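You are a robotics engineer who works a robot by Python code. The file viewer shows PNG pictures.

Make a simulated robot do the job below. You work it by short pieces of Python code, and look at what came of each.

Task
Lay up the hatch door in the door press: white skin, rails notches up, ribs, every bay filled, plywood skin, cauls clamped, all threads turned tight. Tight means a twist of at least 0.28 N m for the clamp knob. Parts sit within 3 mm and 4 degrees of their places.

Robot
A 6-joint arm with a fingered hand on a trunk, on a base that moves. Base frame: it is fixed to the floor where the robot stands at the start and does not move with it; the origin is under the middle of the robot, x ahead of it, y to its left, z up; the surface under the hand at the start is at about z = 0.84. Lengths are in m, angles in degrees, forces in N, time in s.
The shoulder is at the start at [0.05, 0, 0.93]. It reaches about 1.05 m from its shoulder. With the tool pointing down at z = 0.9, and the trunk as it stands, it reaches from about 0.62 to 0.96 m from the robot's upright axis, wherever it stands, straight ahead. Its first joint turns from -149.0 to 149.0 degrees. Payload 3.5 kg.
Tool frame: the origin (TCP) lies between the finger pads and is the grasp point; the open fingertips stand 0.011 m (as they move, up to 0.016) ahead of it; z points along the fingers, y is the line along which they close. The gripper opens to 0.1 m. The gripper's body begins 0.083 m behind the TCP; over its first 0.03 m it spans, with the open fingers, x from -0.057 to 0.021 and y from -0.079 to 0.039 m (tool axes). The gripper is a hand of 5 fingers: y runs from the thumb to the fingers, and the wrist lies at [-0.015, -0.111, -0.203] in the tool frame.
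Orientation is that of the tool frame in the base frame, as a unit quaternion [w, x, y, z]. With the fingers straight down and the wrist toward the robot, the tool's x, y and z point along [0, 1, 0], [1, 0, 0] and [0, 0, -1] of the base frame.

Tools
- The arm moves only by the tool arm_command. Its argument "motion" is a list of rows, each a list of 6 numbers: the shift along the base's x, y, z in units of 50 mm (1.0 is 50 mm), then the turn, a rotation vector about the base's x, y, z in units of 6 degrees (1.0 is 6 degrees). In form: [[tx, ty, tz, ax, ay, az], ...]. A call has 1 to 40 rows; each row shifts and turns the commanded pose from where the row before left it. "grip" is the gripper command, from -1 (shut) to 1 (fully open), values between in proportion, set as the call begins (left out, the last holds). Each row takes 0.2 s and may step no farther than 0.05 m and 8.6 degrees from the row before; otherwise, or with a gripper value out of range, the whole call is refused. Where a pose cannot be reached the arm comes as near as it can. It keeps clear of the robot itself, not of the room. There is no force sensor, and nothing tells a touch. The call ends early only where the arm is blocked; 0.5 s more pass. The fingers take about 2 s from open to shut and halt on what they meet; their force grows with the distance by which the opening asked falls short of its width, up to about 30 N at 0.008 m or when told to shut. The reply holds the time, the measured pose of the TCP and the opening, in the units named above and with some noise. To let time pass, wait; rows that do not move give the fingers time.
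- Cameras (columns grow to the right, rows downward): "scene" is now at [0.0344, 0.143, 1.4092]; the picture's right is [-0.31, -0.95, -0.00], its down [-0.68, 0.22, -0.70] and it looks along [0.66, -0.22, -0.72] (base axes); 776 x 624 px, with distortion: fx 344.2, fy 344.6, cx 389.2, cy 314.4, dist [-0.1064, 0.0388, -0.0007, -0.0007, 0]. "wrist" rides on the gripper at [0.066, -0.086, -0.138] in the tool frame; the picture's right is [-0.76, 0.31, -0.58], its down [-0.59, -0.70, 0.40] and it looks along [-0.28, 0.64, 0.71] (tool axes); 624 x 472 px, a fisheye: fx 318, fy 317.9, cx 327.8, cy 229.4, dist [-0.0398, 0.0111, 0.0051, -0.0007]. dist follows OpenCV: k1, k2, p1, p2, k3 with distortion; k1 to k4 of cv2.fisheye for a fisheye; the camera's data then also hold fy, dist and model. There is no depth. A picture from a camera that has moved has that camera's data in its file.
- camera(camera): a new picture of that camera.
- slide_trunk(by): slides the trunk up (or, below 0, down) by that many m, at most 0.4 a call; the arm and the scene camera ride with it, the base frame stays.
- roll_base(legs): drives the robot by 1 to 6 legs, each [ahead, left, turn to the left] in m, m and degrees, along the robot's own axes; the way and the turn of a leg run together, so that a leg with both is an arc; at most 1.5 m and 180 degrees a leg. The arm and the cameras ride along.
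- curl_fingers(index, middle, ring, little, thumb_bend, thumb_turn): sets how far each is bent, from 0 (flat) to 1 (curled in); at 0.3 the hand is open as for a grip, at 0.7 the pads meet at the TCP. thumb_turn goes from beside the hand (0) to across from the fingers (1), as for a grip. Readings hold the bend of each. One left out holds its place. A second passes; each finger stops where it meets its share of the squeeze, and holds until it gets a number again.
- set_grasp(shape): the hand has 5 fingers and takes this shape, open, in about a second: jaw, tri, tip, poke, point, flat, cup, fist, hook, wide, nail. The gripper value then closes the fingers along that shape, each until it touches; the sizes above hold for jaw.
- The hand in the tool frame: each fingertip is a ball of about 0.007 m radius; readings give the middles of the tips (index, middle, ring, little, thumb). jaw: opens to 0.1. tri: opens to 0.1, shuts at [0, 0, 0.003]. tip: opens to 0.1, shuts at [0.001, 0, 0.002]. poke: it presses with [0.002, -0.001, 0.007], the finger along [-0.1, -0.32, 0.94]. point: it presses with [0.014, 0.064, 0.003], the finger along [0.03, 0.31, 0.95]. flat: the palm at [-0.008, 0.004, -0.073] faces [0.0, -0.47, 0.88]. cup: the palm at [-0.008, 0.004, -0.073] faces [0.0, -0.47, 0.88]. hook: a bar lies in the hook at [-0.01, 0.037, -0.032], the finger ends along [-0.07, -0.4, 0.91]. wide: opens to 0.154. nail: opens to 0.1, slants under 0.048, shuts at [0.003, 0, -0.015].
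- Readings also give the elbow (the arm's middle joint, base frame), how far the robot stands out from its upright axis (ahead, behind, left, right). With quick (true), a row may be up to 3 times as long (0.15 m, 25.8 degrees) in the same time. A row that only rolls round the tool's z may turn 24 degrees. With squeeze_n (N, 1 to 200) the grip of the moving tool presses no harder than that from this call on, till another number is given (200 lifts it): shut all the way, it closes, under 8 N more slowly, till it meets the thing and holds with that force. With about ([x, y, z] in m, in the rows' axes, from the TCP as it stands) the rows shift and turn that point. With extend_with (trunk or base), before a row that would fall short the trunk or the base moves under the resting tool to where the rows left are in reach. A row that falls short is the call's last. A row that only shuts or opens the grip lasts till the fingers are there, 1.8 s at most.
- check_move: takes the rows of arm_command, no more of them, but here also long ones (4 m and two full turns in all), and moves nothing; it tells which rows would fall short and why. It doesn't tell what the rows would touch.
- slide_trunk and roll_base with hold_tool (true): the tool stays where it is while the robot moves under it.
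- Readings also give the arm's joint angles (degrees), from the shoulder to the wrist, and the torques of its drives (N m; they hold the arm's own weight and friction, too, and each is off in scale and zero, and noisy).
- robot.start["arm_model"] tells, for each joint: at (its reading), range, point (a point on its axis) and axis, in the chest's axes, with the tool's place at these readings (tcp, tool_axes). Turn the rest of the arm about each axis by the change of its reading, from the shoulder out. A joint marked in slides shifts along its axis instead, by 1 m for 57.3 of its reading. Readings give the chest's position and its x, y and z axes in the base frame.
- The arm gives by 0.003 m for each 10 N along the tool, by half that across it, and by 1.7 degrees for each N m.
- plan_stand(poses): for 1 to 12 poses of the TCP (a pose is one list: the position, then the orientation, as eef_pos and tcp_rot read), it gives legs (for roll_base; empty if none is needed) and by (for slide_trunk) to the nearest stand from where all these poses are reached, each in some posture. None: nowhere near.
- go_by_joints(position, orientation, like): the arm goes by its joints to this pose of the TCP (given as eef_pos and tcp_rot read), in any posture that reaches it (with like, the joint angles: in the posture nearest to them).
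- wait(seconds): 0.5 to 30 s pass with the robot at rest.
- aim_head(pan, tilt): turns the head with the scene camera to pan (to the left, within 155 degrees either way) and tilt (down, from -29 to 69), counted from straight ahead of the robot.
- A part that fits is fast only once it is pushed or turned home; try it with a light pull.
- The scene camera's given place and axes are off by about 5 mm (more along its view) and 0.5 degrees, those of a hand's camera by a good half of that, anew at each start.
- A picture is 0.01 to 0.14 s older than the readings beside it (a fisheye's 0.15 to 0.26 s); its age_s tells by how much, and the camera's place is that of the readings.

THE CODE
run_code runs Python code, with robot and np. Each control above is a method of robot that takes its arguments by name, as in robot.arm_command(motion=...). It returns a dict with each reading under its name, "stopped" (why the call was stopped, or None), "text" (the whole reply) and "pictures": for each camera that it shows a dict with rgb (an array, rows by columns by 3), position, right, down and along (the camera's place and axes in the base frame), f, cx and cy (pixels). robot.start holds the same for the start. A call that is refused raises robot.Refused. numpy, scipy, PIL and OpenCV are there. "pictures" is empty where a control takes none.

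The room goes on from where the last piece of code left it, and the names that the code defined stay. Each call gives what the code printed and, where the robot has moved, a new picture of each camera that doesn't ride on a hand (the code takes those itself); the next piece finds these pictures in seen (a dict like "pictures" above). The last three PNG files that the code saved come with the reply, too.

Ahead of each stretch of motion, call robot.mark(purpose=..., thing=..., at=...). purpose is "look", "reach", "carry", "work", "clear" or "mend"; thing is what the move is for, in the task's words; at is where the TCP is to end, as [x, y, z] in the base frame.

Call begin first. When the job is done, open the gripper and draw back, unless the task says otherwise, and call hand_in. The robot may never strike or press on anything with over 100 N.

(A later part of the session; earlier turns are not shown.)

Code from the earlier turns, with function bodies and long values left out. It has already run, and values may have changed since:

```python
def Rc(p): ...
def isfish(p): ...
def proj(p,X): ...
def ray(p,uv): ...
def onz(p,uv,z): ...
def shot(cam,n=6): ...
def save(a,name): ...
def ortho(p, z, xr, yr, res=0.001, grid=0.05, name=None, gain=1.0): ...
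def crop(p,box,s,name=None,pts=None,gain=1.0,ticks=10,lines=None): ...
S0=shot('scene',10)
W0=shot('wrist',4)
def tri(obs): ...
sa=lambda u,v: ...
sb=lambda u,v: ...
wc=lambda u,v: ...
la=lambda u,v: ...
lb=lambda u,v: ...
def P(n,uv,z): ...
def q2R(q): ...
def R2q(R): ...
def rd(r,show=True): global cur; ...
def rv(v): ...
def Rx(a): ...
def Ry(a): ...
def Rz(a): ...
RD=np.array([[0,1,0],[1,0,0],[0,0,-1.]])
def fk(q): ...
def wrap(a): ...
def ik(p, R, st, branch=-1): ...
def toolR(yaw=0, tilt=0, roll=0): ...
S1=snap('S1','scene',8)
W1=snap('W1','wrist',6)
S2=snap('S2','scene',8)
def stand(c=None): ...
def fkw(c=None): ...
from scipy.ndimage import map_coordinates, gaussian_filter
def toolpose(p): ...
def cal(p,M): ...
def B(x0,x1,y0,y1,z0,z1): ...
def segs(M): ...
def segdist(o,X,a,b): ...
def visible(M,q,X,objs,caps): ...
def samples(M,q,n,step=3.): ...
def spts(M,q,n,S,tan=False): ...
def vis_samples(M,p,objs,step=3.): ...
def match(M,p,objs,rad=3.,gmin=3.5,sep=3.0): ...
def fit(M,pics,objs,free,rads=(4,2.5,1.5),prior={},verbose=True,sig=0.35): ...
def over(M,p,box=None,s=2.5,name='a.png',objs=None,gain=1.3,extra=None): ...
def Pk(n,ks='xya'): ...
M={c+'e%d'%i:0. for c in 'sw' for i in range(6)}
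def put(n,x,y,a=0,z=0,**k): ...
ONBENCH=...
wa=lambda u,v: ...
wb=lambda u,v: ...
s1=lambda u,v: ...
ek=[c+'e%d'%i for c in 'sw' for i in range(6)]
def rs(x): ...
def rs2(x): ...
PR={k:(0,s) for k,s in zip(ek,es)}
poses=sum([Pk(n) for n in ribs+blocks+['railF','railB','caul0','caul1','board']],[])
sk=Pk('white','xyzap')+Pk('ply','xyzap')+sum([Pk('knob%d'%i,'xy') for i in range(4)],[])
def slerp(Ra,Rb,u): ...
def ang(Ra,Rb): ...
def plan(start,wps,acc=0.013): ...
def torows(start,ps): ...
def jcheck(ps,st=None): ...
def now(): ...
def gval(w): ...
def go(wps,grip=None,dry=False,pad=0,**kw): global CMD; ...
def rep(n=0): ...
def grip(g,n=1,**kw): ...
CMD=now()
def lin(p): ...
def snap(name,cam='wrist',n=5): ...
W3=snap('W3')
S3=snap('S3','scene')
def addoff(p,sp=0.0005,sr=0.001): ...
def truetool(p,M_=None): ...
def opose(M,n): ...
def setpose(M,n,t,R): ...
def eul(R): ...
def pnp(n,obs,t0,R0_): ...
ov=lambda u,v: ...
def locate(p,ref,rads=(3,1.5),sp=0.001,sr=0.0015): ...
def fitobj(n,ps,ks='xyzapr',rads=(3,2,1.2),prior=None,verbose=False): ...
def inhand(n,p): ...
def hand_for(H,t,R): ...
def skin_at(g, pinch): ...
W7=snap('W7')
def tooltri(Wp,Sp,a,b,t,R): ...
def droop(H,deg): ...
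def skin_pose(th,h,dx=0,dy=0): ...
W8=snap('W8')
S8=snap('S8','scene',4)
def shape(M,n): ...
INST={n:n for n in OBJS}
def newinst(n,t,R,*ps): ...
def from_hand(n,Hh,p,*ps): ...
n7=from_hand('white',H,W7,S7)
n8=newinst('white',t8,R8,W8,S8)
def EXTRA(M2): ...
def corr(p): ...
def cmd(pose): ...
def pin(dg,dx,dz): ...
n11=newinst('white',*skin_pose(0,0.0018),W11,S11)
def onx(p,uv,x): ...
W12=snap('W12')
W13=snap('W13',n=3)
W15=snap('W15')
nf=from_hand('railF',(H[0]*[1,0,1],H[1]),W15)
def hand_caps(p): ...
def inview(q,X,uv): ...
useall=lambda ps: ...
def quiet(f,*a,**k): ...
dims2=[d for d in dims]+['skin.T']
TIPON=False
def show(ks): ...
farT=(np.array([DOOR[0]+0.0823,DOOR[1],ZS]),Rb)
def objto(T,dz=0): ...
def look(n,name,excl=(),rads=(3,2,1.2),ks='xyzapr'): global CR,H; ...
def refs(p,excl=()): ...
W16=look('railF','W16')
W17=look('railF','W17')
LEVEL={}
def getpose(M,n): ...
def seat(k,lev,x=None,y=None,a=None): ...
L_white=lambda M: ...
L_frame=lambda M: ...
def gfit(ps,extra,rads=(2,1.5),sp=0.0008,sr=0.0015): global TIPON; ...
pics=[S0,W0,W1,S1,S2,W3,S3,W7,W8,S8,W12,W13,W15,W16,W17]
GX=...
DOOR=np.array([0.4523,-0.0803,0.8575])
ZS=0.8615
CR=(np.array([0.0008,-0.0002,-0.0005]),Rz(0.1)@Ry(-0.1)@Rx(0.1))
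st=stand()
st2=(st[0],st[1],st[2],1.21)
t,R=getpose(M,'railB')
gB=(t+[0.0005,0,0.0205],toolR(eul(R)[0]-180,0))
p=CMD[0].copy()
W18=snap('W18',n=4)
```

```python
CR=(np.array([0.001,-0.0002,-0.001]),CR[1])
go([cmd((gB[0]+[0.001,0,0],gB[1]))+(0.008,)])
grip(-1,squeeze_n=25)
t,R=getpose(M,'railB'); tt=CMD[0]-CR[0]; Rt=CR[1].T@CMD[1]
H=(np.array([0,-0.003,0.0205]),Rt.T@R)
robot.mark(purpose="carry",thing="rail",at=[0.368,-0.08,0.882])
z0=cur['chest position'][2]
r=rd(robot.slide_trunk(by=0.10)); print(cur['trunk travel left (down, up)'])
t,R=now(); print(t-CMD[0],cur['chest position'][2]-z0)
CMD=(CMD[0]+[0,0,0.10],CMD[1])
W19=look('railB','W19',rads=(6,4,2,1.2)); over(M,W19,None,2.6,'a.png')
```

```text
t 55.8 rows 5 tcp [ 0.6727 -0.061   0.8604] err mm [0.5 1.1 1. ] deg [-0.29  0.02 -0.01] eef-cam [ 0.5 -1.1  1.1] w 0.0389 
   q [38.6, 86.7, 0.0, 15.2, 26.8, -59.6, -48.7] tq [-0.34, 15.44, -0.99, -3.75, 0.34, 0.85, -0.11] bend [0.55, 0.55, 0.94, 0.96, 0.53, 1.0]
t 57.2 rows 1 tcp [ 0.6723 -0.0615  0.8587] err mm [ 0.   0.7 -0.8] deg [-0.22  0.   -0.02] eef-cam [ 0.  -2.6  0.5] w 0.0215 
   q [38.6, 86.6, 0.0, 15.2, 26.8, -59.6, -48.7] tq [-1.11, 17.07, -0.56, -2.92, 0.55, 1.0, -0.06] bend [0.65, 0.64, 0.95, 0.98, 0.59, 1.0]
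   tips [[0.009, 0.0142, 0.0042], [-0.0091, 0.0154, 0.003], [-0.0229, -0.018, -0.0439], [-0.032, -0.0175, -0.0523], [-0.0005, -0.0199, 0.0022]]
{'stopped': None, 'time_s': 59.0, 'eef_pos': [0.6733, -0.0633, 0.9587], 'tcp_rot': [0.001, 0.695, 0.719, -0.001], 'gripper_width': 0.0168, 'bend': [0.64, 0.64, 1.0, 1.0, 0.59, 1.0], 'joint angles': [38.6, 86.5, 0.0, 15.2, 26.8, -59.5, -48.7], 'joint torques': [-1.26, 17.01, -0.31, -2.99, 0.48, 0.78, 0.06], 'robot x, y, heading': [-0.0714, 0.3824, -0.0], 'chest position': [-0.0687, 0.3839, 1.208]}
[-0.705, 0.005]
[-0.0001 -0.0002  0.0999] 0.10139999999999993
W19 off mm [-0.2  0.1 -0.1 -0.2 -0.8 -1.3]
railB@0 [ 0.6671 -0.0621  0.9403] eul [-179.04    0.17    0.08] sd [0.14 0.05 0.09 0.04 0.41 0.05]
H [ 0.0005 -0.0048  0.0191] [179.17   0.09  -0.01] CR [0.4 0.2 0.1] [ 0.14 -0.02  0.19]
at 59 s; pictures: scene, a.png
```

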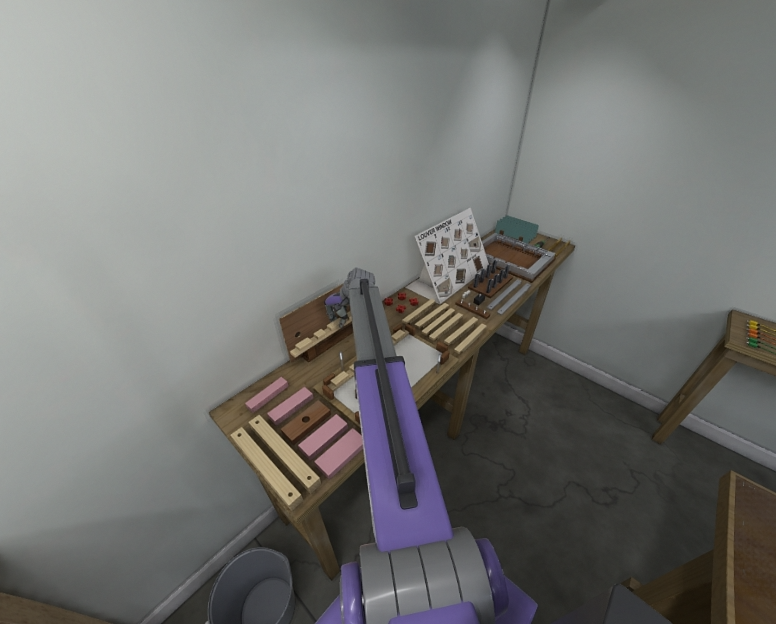

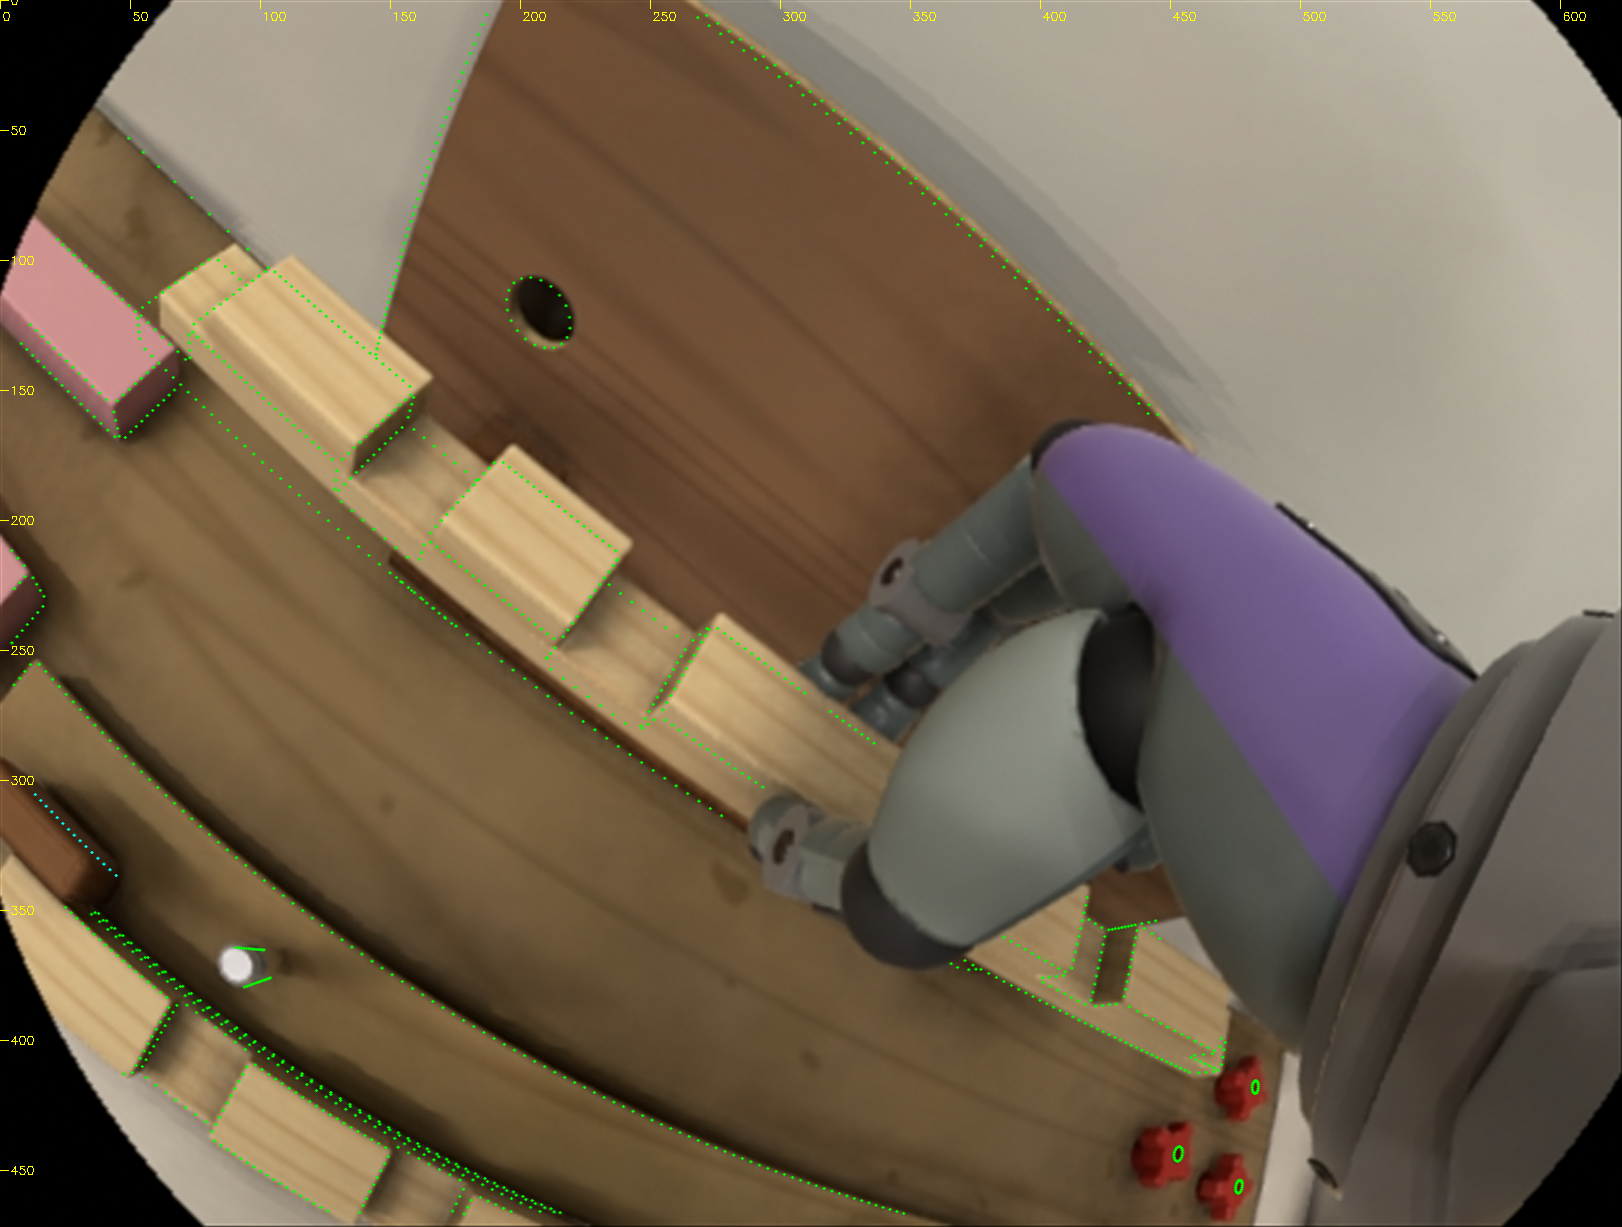

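```python
from scipy.optimize import differential_evolution
def gradimg(p,s=1.0):
    k='gr%g'%s
    if k not in p:
        I=p['rgb'].astype(float)
        p[k]=(np.stack([gaussian_filter(I[...,c],s,order=(0,1)) for c in range(3)],-1),np.stack([gaussian_filter(I[...,c],s,order=(1,0)) for c in range(3)],-1))
    return p[k]
def coarse(n,p,dt=(0.005,0.005,0.002),dr=(2.5,1.5,3.5),pivot=None,seed=0):
    """search around the present pose, in the thing's own axes"""
    V=vis_samples(M,p,[n],4.)
    if n not in V: print('not seen'); return
    S,uv,N=V[n]; q=cal(p,M); X=spts(M,q,n,S); t,R=getpose(M,n); c=t if pivot is None else pivot
    gx,gy=gradimg(p,1.3)
    def sc(x):
        Q=R@rv(np.radians(x[3:]))@R.T; u=proj(q,(X-c)@Q.T+c+R@x[:3]); ix=np.clip(u.round().astype(int),0,[gx.shape[1]-1,gx.shape[0]-1])
        g=np.linalg.norm(gx[ix[:,1],ix[:,0]]*N[:,:1]+gy[ix[:,1],ix[:,0]]*N[:,1:],axis=1)
        return -np.sqrt(np.minimum(g,25)).mean()
    b=[(-a-1e-9,a+1e-9) for a in list(dt)+list(dr)]
    s=differential_evolution(sc,b,popsize=25,maxiter=80,tol=1e-4,seed=seed,polish=False); x=s.x
    Q=R@rv(np.radians(x[3:]))@R.T; t2=Q@(t-c)+c+R@x[:3]
    if n in ONBENCH or n in LEVEL: M[n+'.x'],M[n+'.y']=float(t2[0]),float(t2[1]); M[n+'.a']+=float(x[5])
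    else: setpose(M,n,t2,Q@R)
    print('coarse',(x[:3]*1000).round(1),x[3:].round(1),round(sc(np.zeros(6)),2),round(s.fun,2))
def look(n,name,excl=(),search=True,ks='xyzapr',p=None,**kw):
    global H,CR
    if p is None: p=snap(name,n=4); k=from_hand(n,H,p)
    else: k=INST[n]
    locate(p,refs(p,(n,)+tuple(excl)),sp=0.0008); t,R=truetool(p); setpose(M,k,t+R@H[0],R@H[1])
    if search: coarse(k,p,pivot=t,**kw)
    fitobj(k,[p],ks,rads=(3,2,1.2)); H=inhand(k,p); CR=corr(p); print('H',H[0],eul(RD@H[1]),'CR',(CR[0]*1000).round(1),eul(CR[1]))
    return p
look('railB','W19',p=W19); over(M,W19,None,2,'a.png')
```

```text
W19 off mm [-0.2  0.1 -0.  -0.2 -0.7 -1.3]
coarse [-2.7  0.2  0. ] [ 0.1  0.1 -1.3] -2.61 -3.87
railB@0 [ 0.6701 -0.0621  0.9403] eul [179.67   0.45   0.1 ] sd [0.07 0.04 0.09 0.03 0.18 0.04]
H [ 0.0004 -0.0019  0.0191] [177.87   0.37   0.  ] CR [0.3 0.2 0.1] [ 0.14 -0.02  0.19]
at 59 s; pictures: a.png
```

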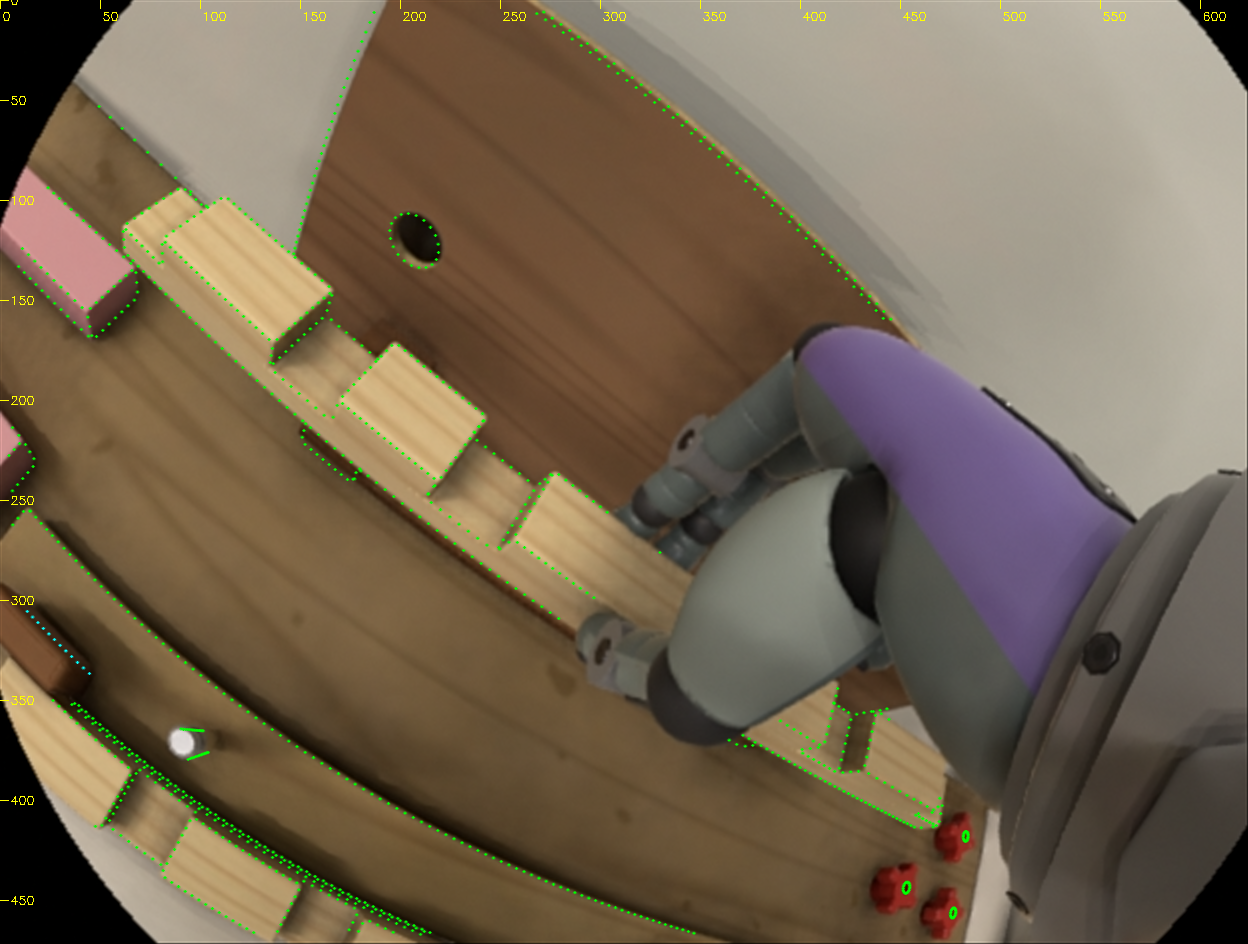

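```python
nearT=(np.array([DOOR[0]-0.0825,-0.0802,ZS]),Rz(0.04))
def oT(x,y,z,a): return cmd(hand_for(H,np.array([x,y,z]),Rz(a)))
CR=(np.array([0.0006,0,-0.0005]),CR[1])
wp=[oT(0.62,-0.066,0.957,172)+(0.03,0.03),oT(0.50,-0.08,0.958,110)+(0.04,0.05),oT(0.44,-0.08,0.958,50)+(0.04,0.05),oT(0.40,-0.08,0.948,12)+(0.04,0.04),objto((nearT[0]+[0.002,0,0],nearT[1]),0.041)+(0.025,)]
go(wp,dry=True); go(wp)
W20=look('railB','W20'); over(M,W20,None,2.6,'a.png')
```

```text
rows 27 min [  35.6   82.8    0.     6.6  -36.5 -109.1  -47.3] max [ 41.8  87.5   0.   14.6  26.4 -50.9 133. ] jump [ 1.  1.  0.  1.  6.  4. 10.] 
t 64.9 rows 27 tcp [ 0.3718 -0.0797  0.9216] err mm [1.4 0.2 0.6] deg [ 0.11 -0.12 -0.09] eef-cam [-1.6 -0.3 -0.2] w 0.0173 
   q [41.8, 83.0, 0.0, 11.1, -25.7, -109.2, 133.1] tq [-0.96, 14.73, -0.82, -5.39, -0.77, -0.65, 0.01] bend [0.64, 0.64, 1.0, 1.0, 0.59, 1.0]
W20 off mm [-0.7 -0.9 -0.8 -3.3  0.6  2.6]
coarse [-0.1  1.2 -0.3] [ 0.5 -1.5  0.8] -2.24 -3.71
railB@1 [ 0.3734 -0.0801  0.9017] eul [ 0.99 -1.98  0.72] sd [0.08 0.05 0.1  0.03 0.19 0.05]
H [-0.001  -0.0024  0.0191] [178.64  -1.5    0.61] CR [-0.4  1.4  0.3] [-0.05  0.09  0.07]
at 65 s; pictures: scene, a.png
```

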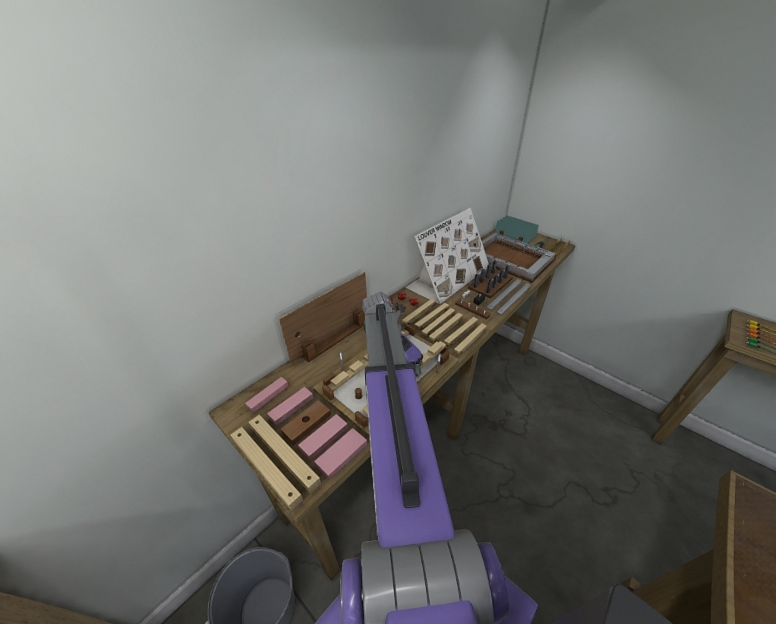

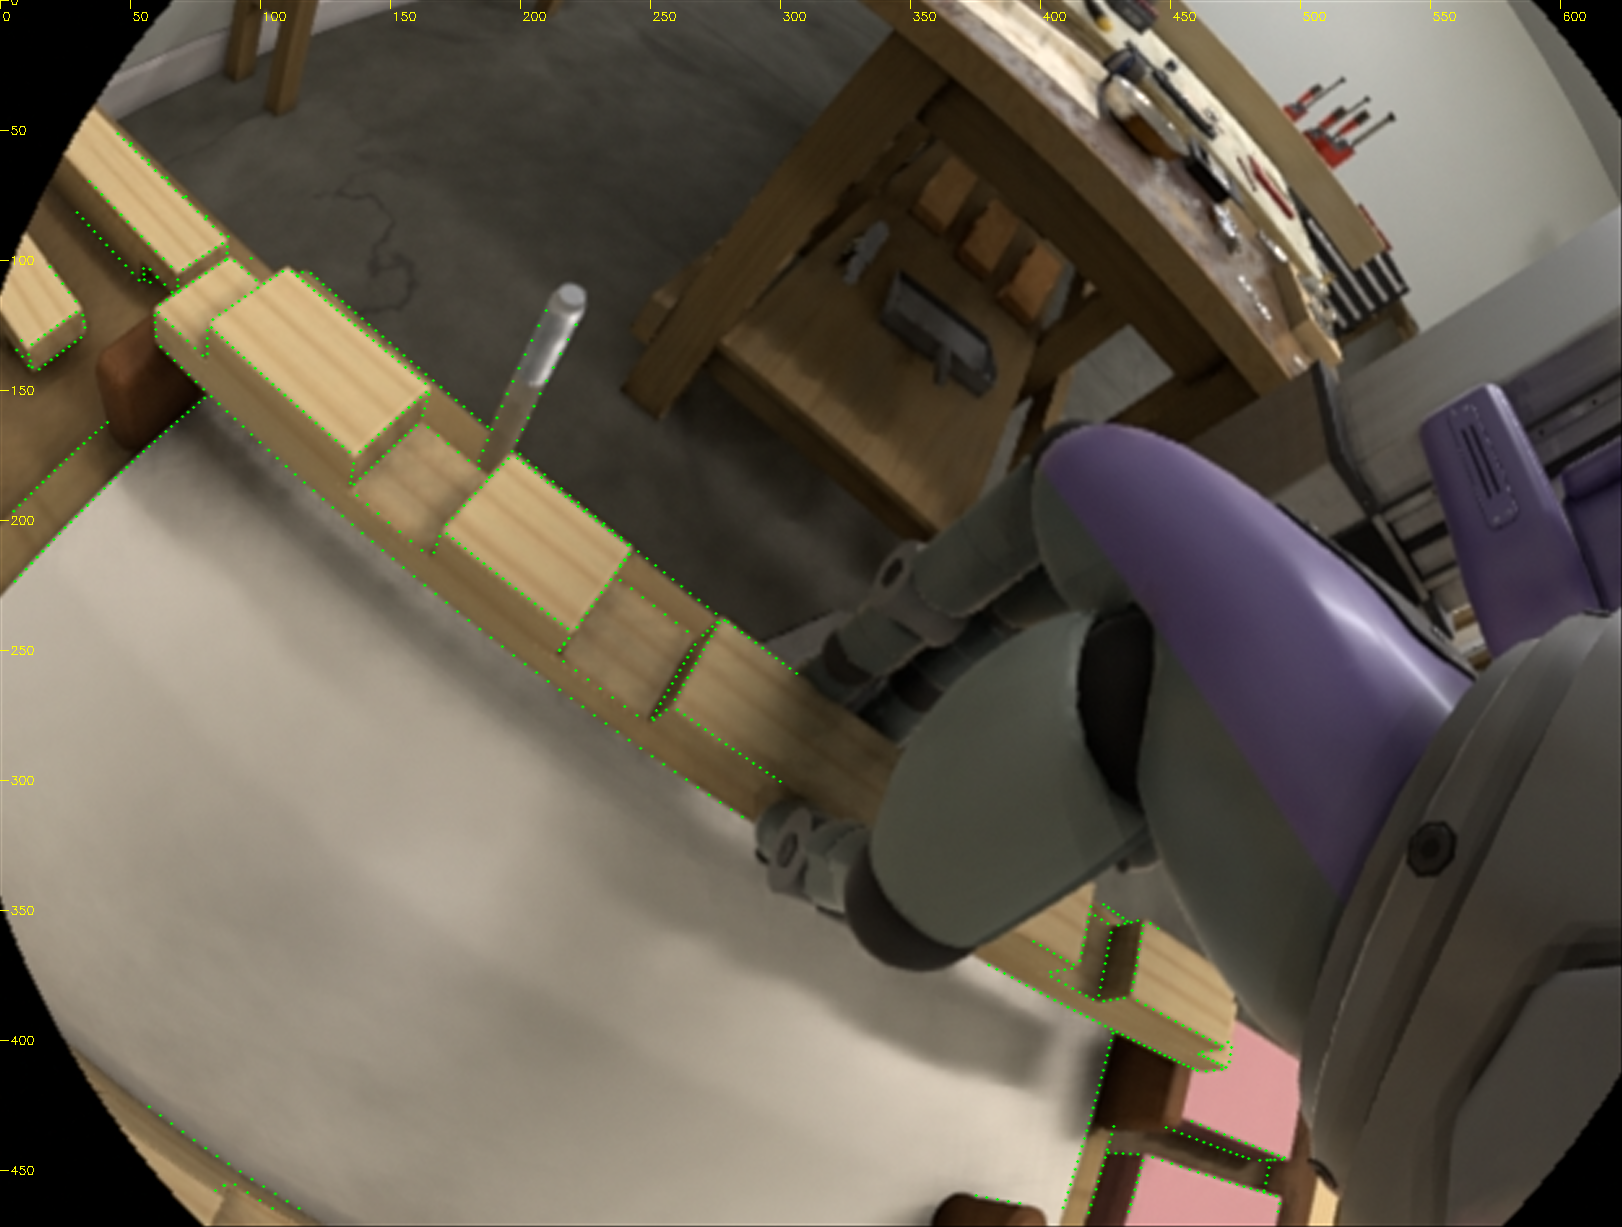

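```python
go([objto((nearT[0]+[0.0015,0,0],nearT[1]),0.038)+(0.003,0.001),objto((nearT[0]+[0.0012,0,0],nearT[1]),0.020)+(0.006,0.004),objto((nearT[0]+[0.0005,0,0],nearT[1]),0.006)+(0.006,)])
W21=look('railB','W21',dt=(0.002,0.002,0.002),dr=(1.5,1.5,1.5)); over(M,W21,None,2.6,'a.png')
```

```text
t 67.5 rows 10 tcp [ 0.3677 -0.0809  0.8863] err mm [-0.2 -1.2 -0.7] deg [ 0.07 -0.05 -0.12] eef-cam [1.3 0.2 0.3] w 0.0162 
   q [41.4, 79.8, 0.0, 11.6, -26.6, -107.9, 135.7] tq [0.27, 15.01, -1.04, -4.99, -1.22, 0.27, 0.04] bend [0.64, 0.65, 1.0, 1.0, 0.59, 1.0]
W21 off mm [-0.4 -0.5 -2.  -1.1 -0.3  0.9]
coarse [ 0.1 -1.7  2. ] [-1.5  0.1 -1.5] -1.81 -3.0
railB@2 [ 0.3696 -0.0833  0.8667] eul [ 0.   -0.2  -4.21] sd [0.1  0.05 0.09 0.04 0.2  0.04]
H [ 0.0016 -0.0026  0.0174] [178.73  -1.72  -3.68] CR [0.6 1.9 2.7] [ 0.07  0.06 -0.01]
at 67 s; pictures: scene, a.png
```

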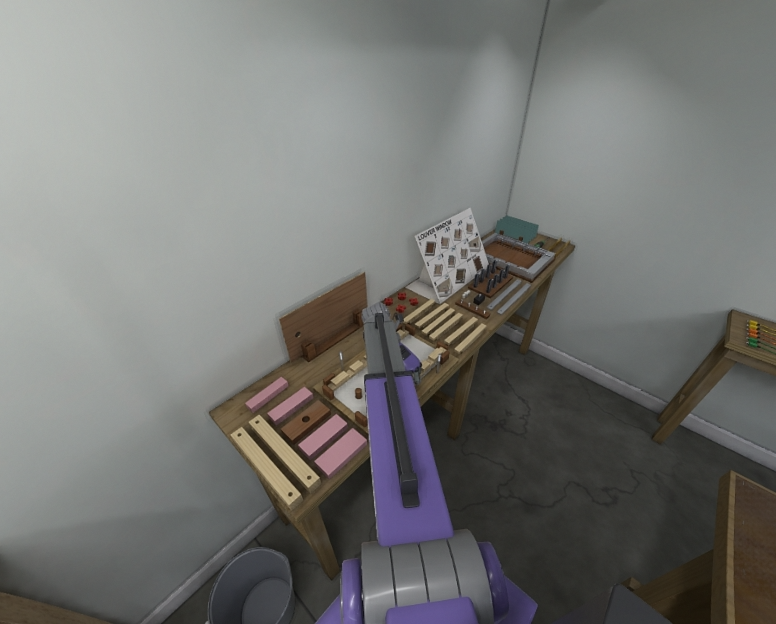

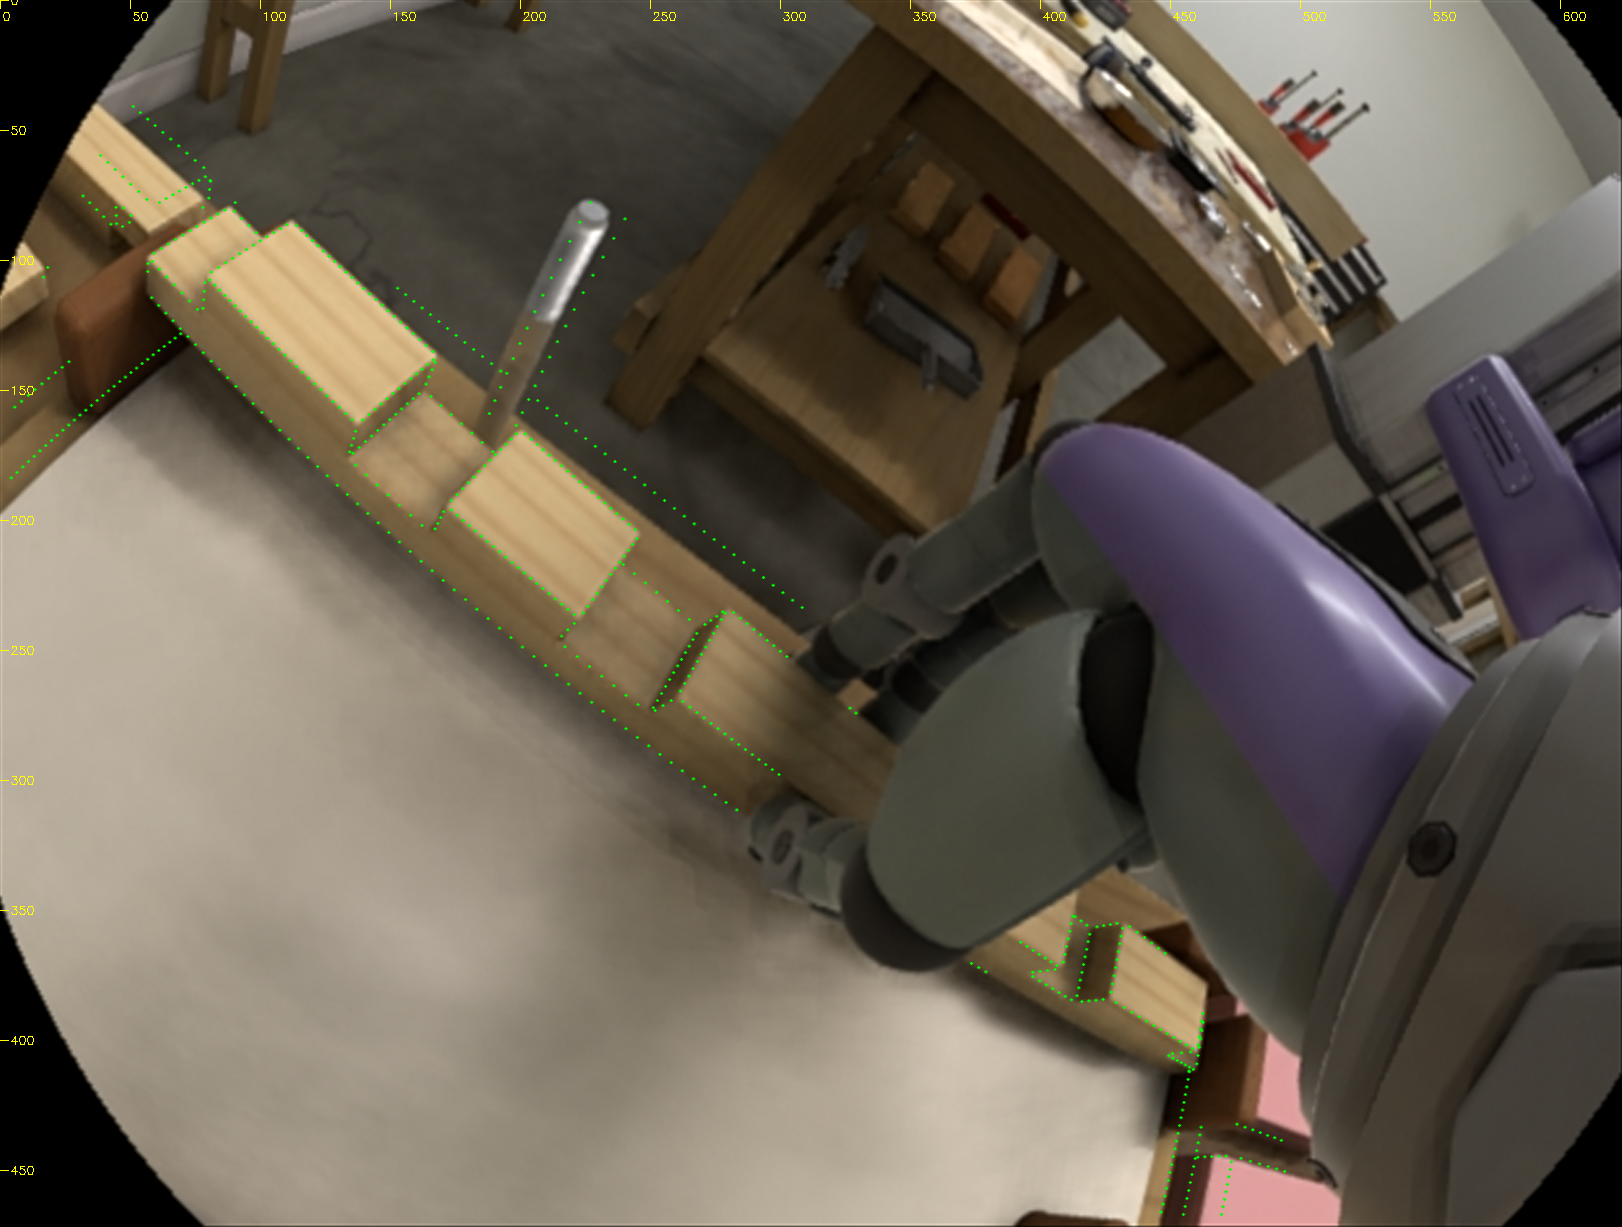

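```python
r=robot.camera(camera='wrist'); p=r['pictures']['wrist']; print(p['age_s'],p['position'],W21['position'],W21['age_s'],W21['spread'],abs(p['rgb']-W21['rgb']).mean())
W22=snap('W22',n=4); S22=snap('S22','scene',6)
over(M,W22,None,2,'a.png'); crop(S22,(370,310,470,410),10,'b.png'); crop(W22,(0,50,150,200),8,'c.png',gain=1.5)
```

```text
0.233 [ 0.4588 -0.144   1.0224] [ 0.4588 -0.144   1.0224] 0.233 [0. 0. 0.] 0.8582568
at 67 s; pictures: a.png, b.png, c.png
```

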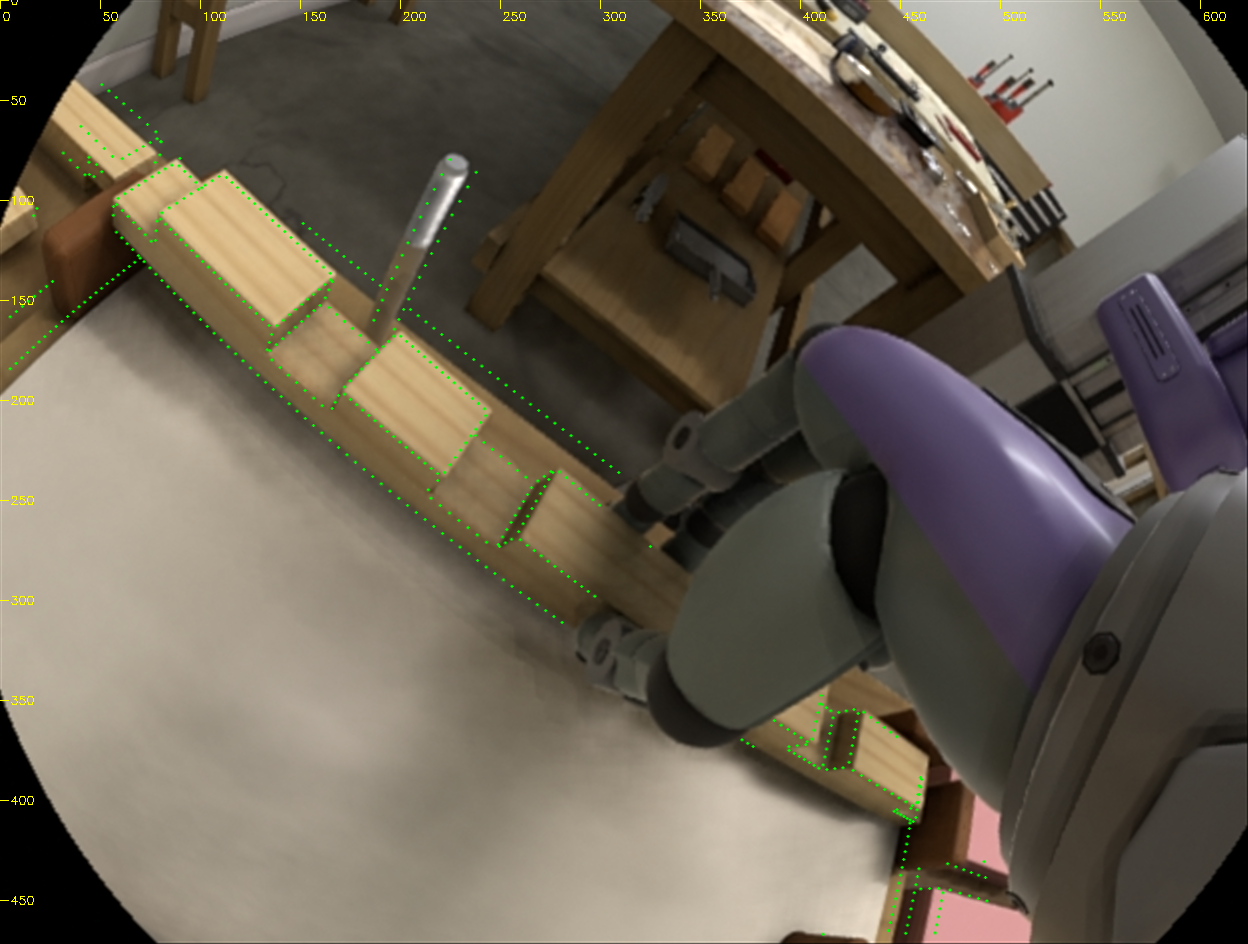

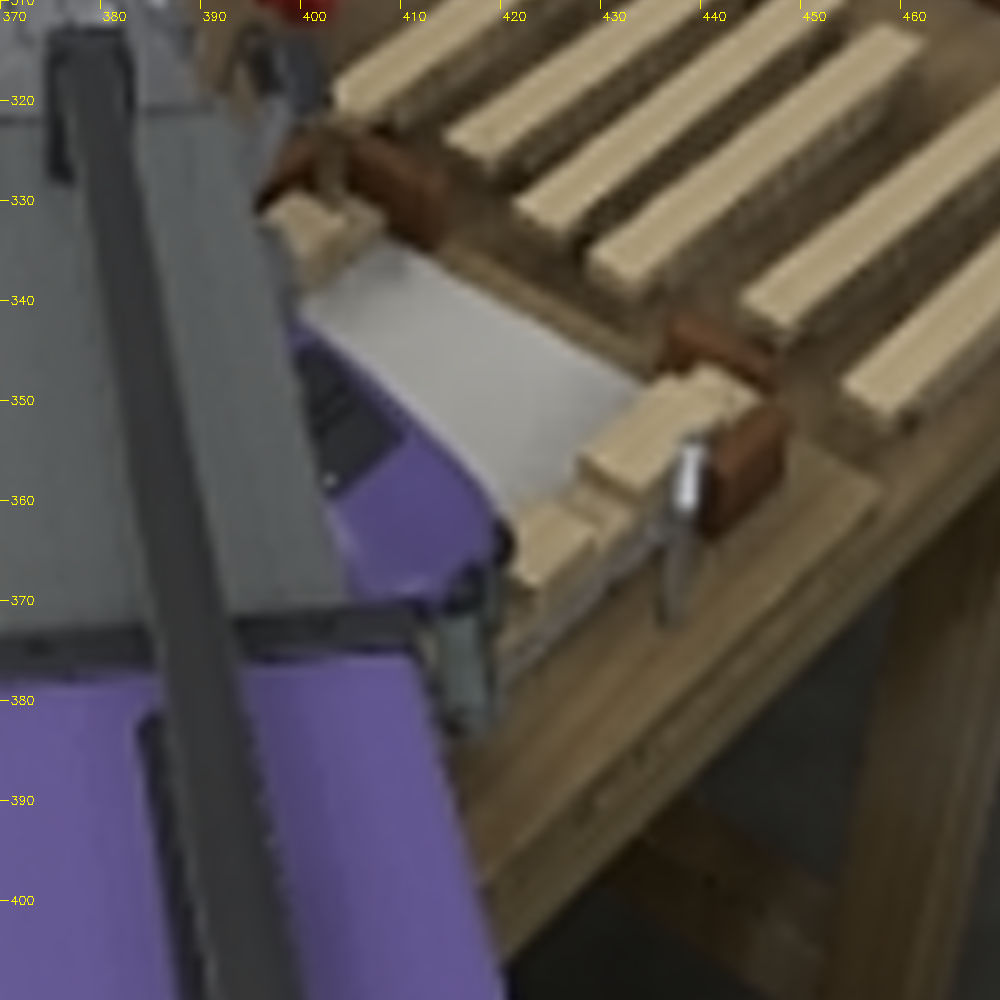

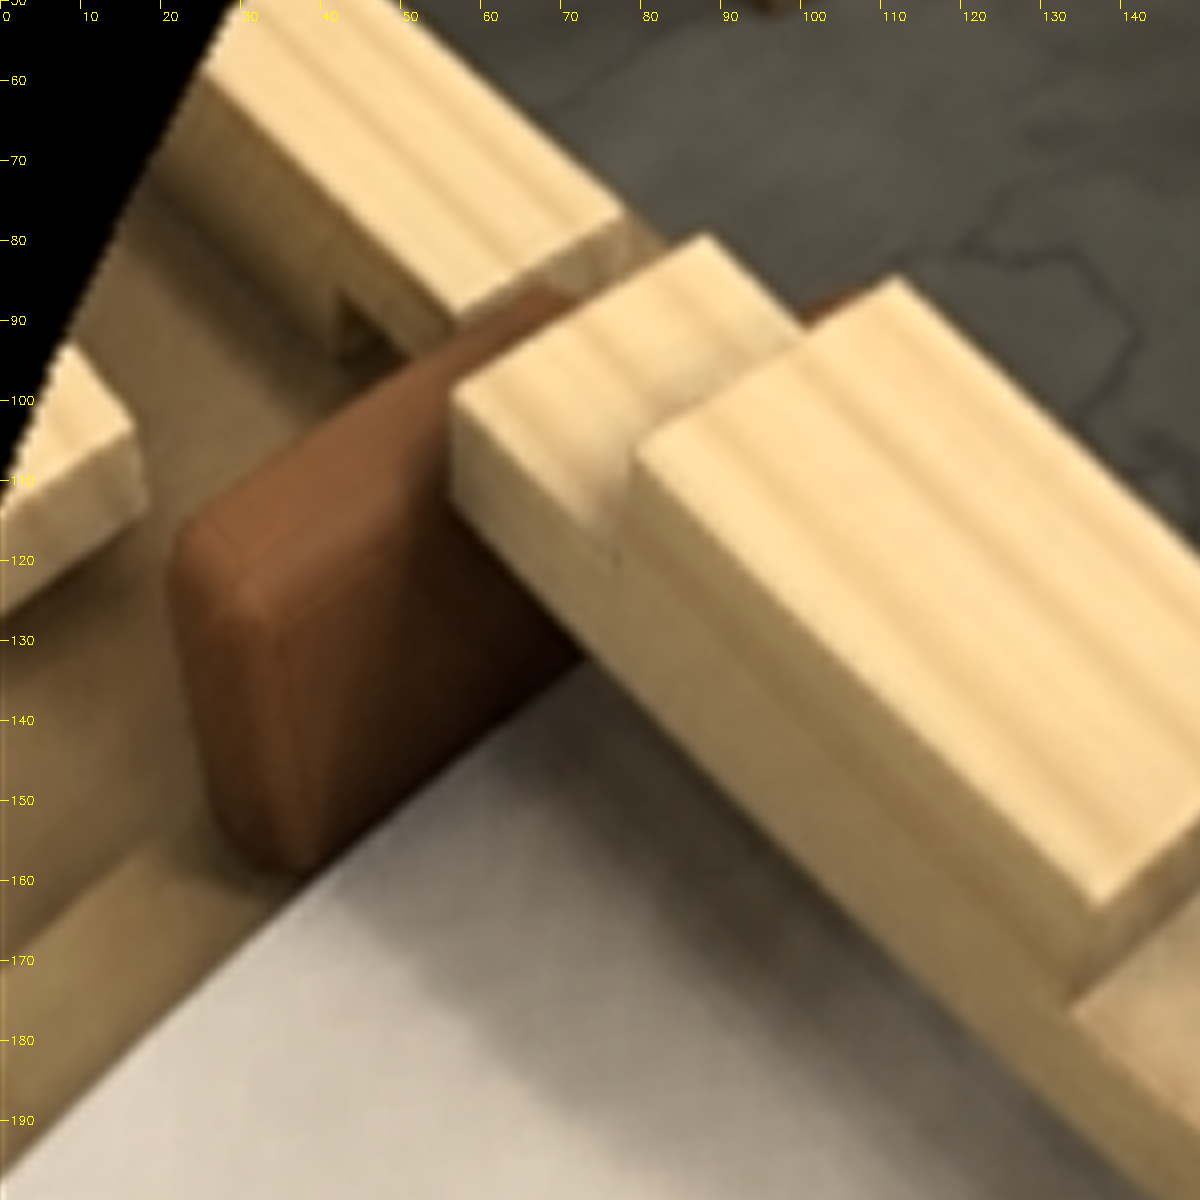

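```python
rd(robot.wait(seconds=0.5),False); rep()
H=(np.array([0.0005,-0.0026,0.0178]),H[1])
W23=look('railB','W23',dt=(0.003,0.004,0.003),dr=(4,1.5,1.5)); over(M,W23,None,2.6,'a.png')
```

```text
t 68.0 rows 0 tcp [ 0.3677 -0.0794  0.8867] err mm [-0.3  0.3 -0.2] deg [ 0.11 -0.13 -0.12] eef-cam [ 1.4 -0.8 -0. ] w 0.0162 
   q [41.4, 79.8, 0.0, 11.6, -26.5, -108.0, 135.7] tq [0.49, 14.49, -0.74, -3.5, -1.51, 0.14, 0.02] bend [0.64, 0.65, 1.0, 1.0, 0.59, 1.0]
W23 off mm [-1.2 -0.4 -0.8 -2.7  1.5  1.7]
coarse [ 0.1 -0.7 -0.8] [2.3 0.9 0.5] -1.9 -3.9
railB@3 [ 0.3684 -0.0809  0.8674] eul [ 0.47  0.08 -1.94] sd [0.11 0.05 0.1  0.04 0.2  0.05]
H [ 0.0004 -0.0027  0.0184] [179.15  -1.46  -1.37] CR [1.8 0.6 1.1] [0.02 0.05 0.04]
at 68 s; pictures: scene, a.png
```

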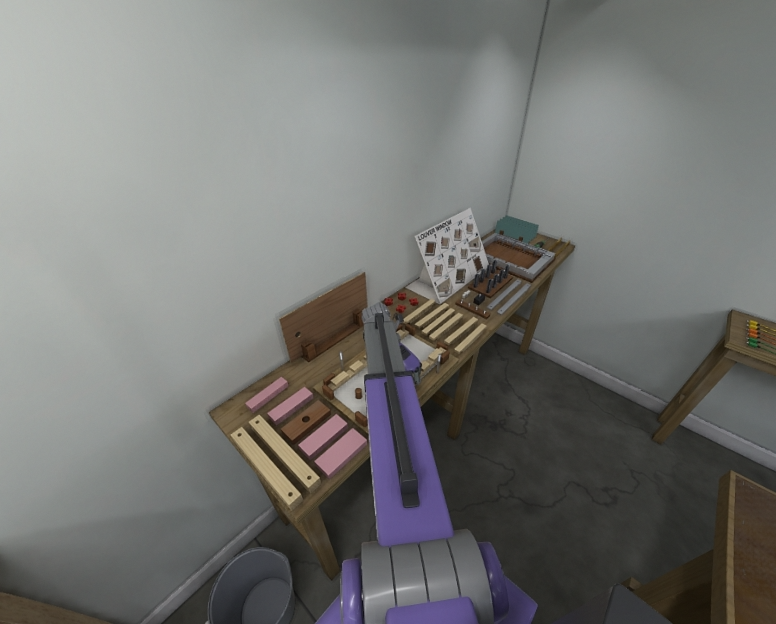

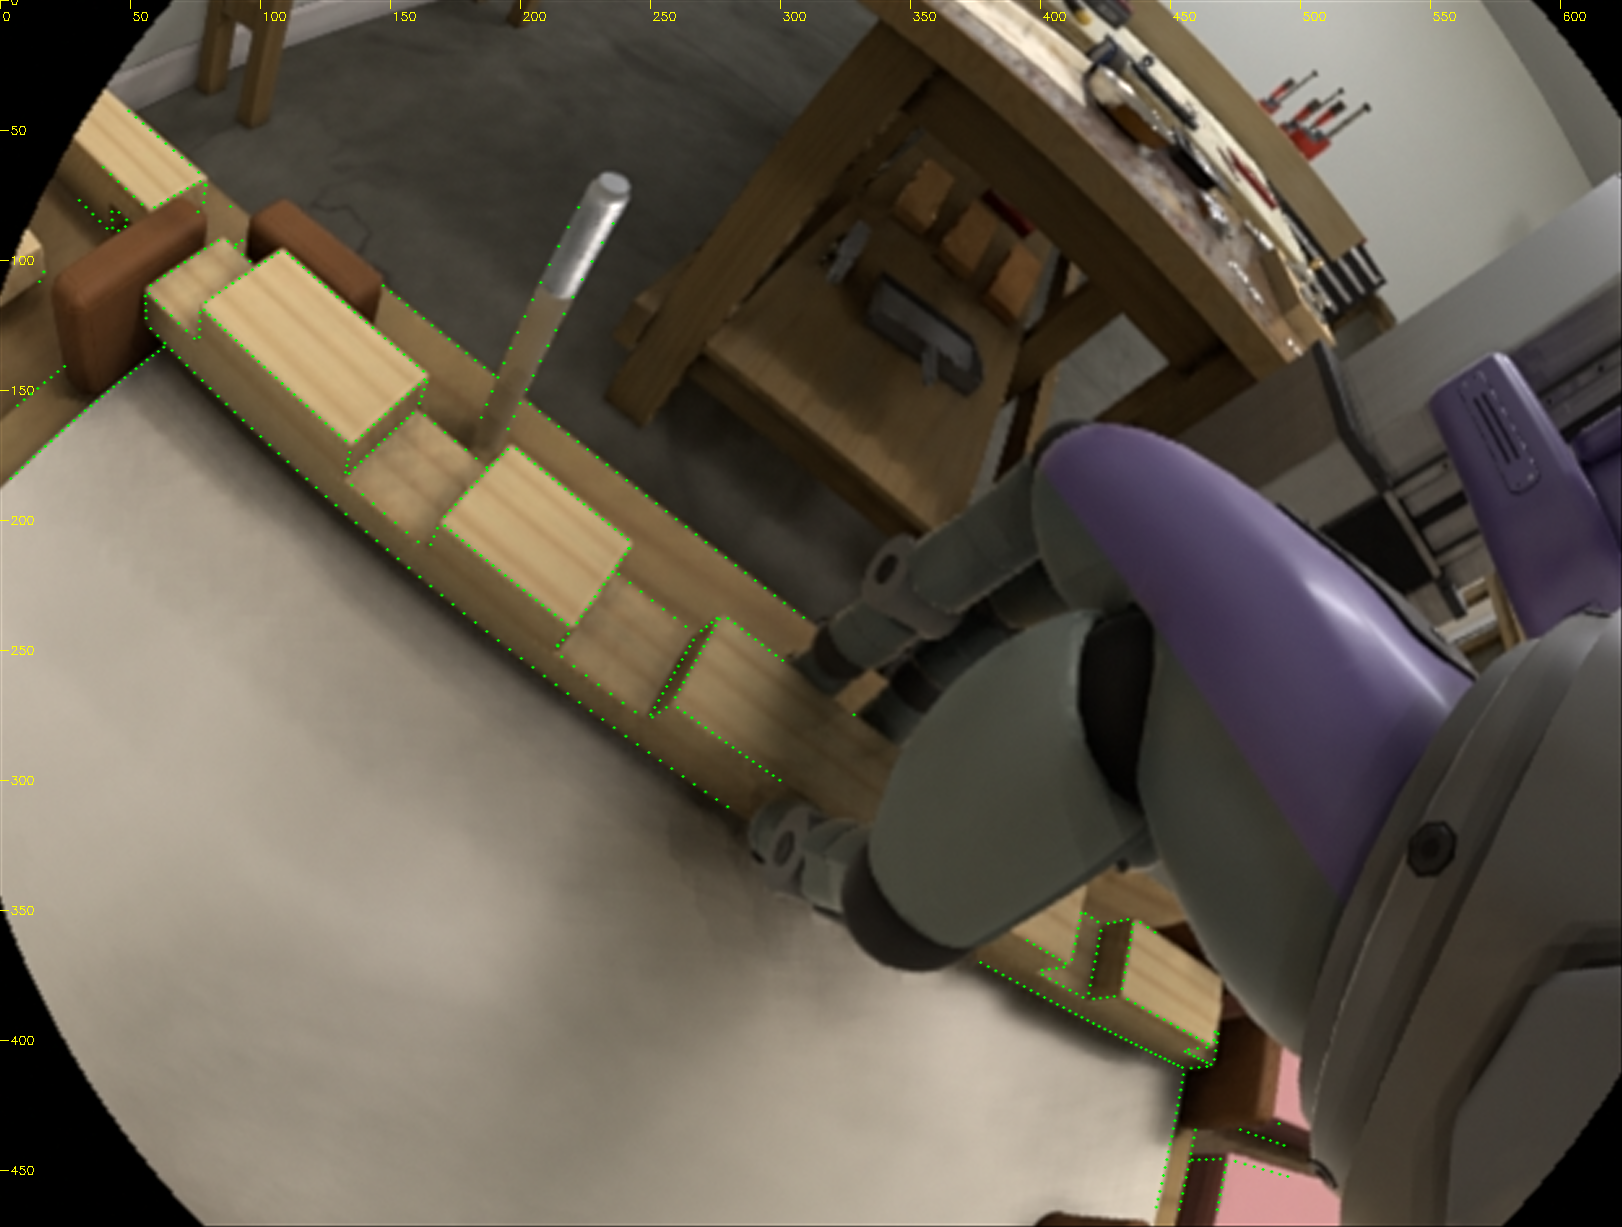

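```python
nearT=(np.array([0.3698,-0.0804,ZS]),Rz(0.04)); CR=(np.array([0.0014,0.0004,0.0004]),CR[1])
go([objto(nearT,0.002)+(0.003,0.001),objto(nearT,-0.0003)+(0.002,)],pad=1)
W24=look('railB','W24',dt=(0.002,0.002,0.002),dr=(1.5,1.5,1.5)); over(M,W24,None,2,'a.png')
```

```text
t 69.2 rows 6 tcp [ 0.3701 -0.0812  0.8802] err mm [ 1.1 -1.2  0.1] deg [-0.25  0.06  0.3 ] eef-cam [ 0.6 -0.2  0.7] w 0.0148 
   q [41.8, 79.4, 0.0, 12.0, -25.7, -108.4, 134.9] tq [-0.74, 13.53, -0.8, -6.93, -0.68, -0.27, -0.05] bend [0.64, 0.65, 1.0, 1.0, 0.59, 1.0]
W24 off mm [-1.1 -0.1  1.4 -2.8  2.2 -2.1]
coarse [ 0.6  1.3 -0.3] [-0.4 -0.5 -0.4] -2.87 -3.53
railB@4 [ 0.3715 -0.0803  0.863 ] eul [-0.25  0.28 -0.63] sd [0.12 0.05 0.09 0.04 0.23 0.05]
H [-0.0009 -0.0032  0.0185] [178.66  -1.41  -1.62] CR [ 0.1  1.5 -1.5] [-0.18 -0.18  0.41]
at 69 s; pictures: scene, a.png
```

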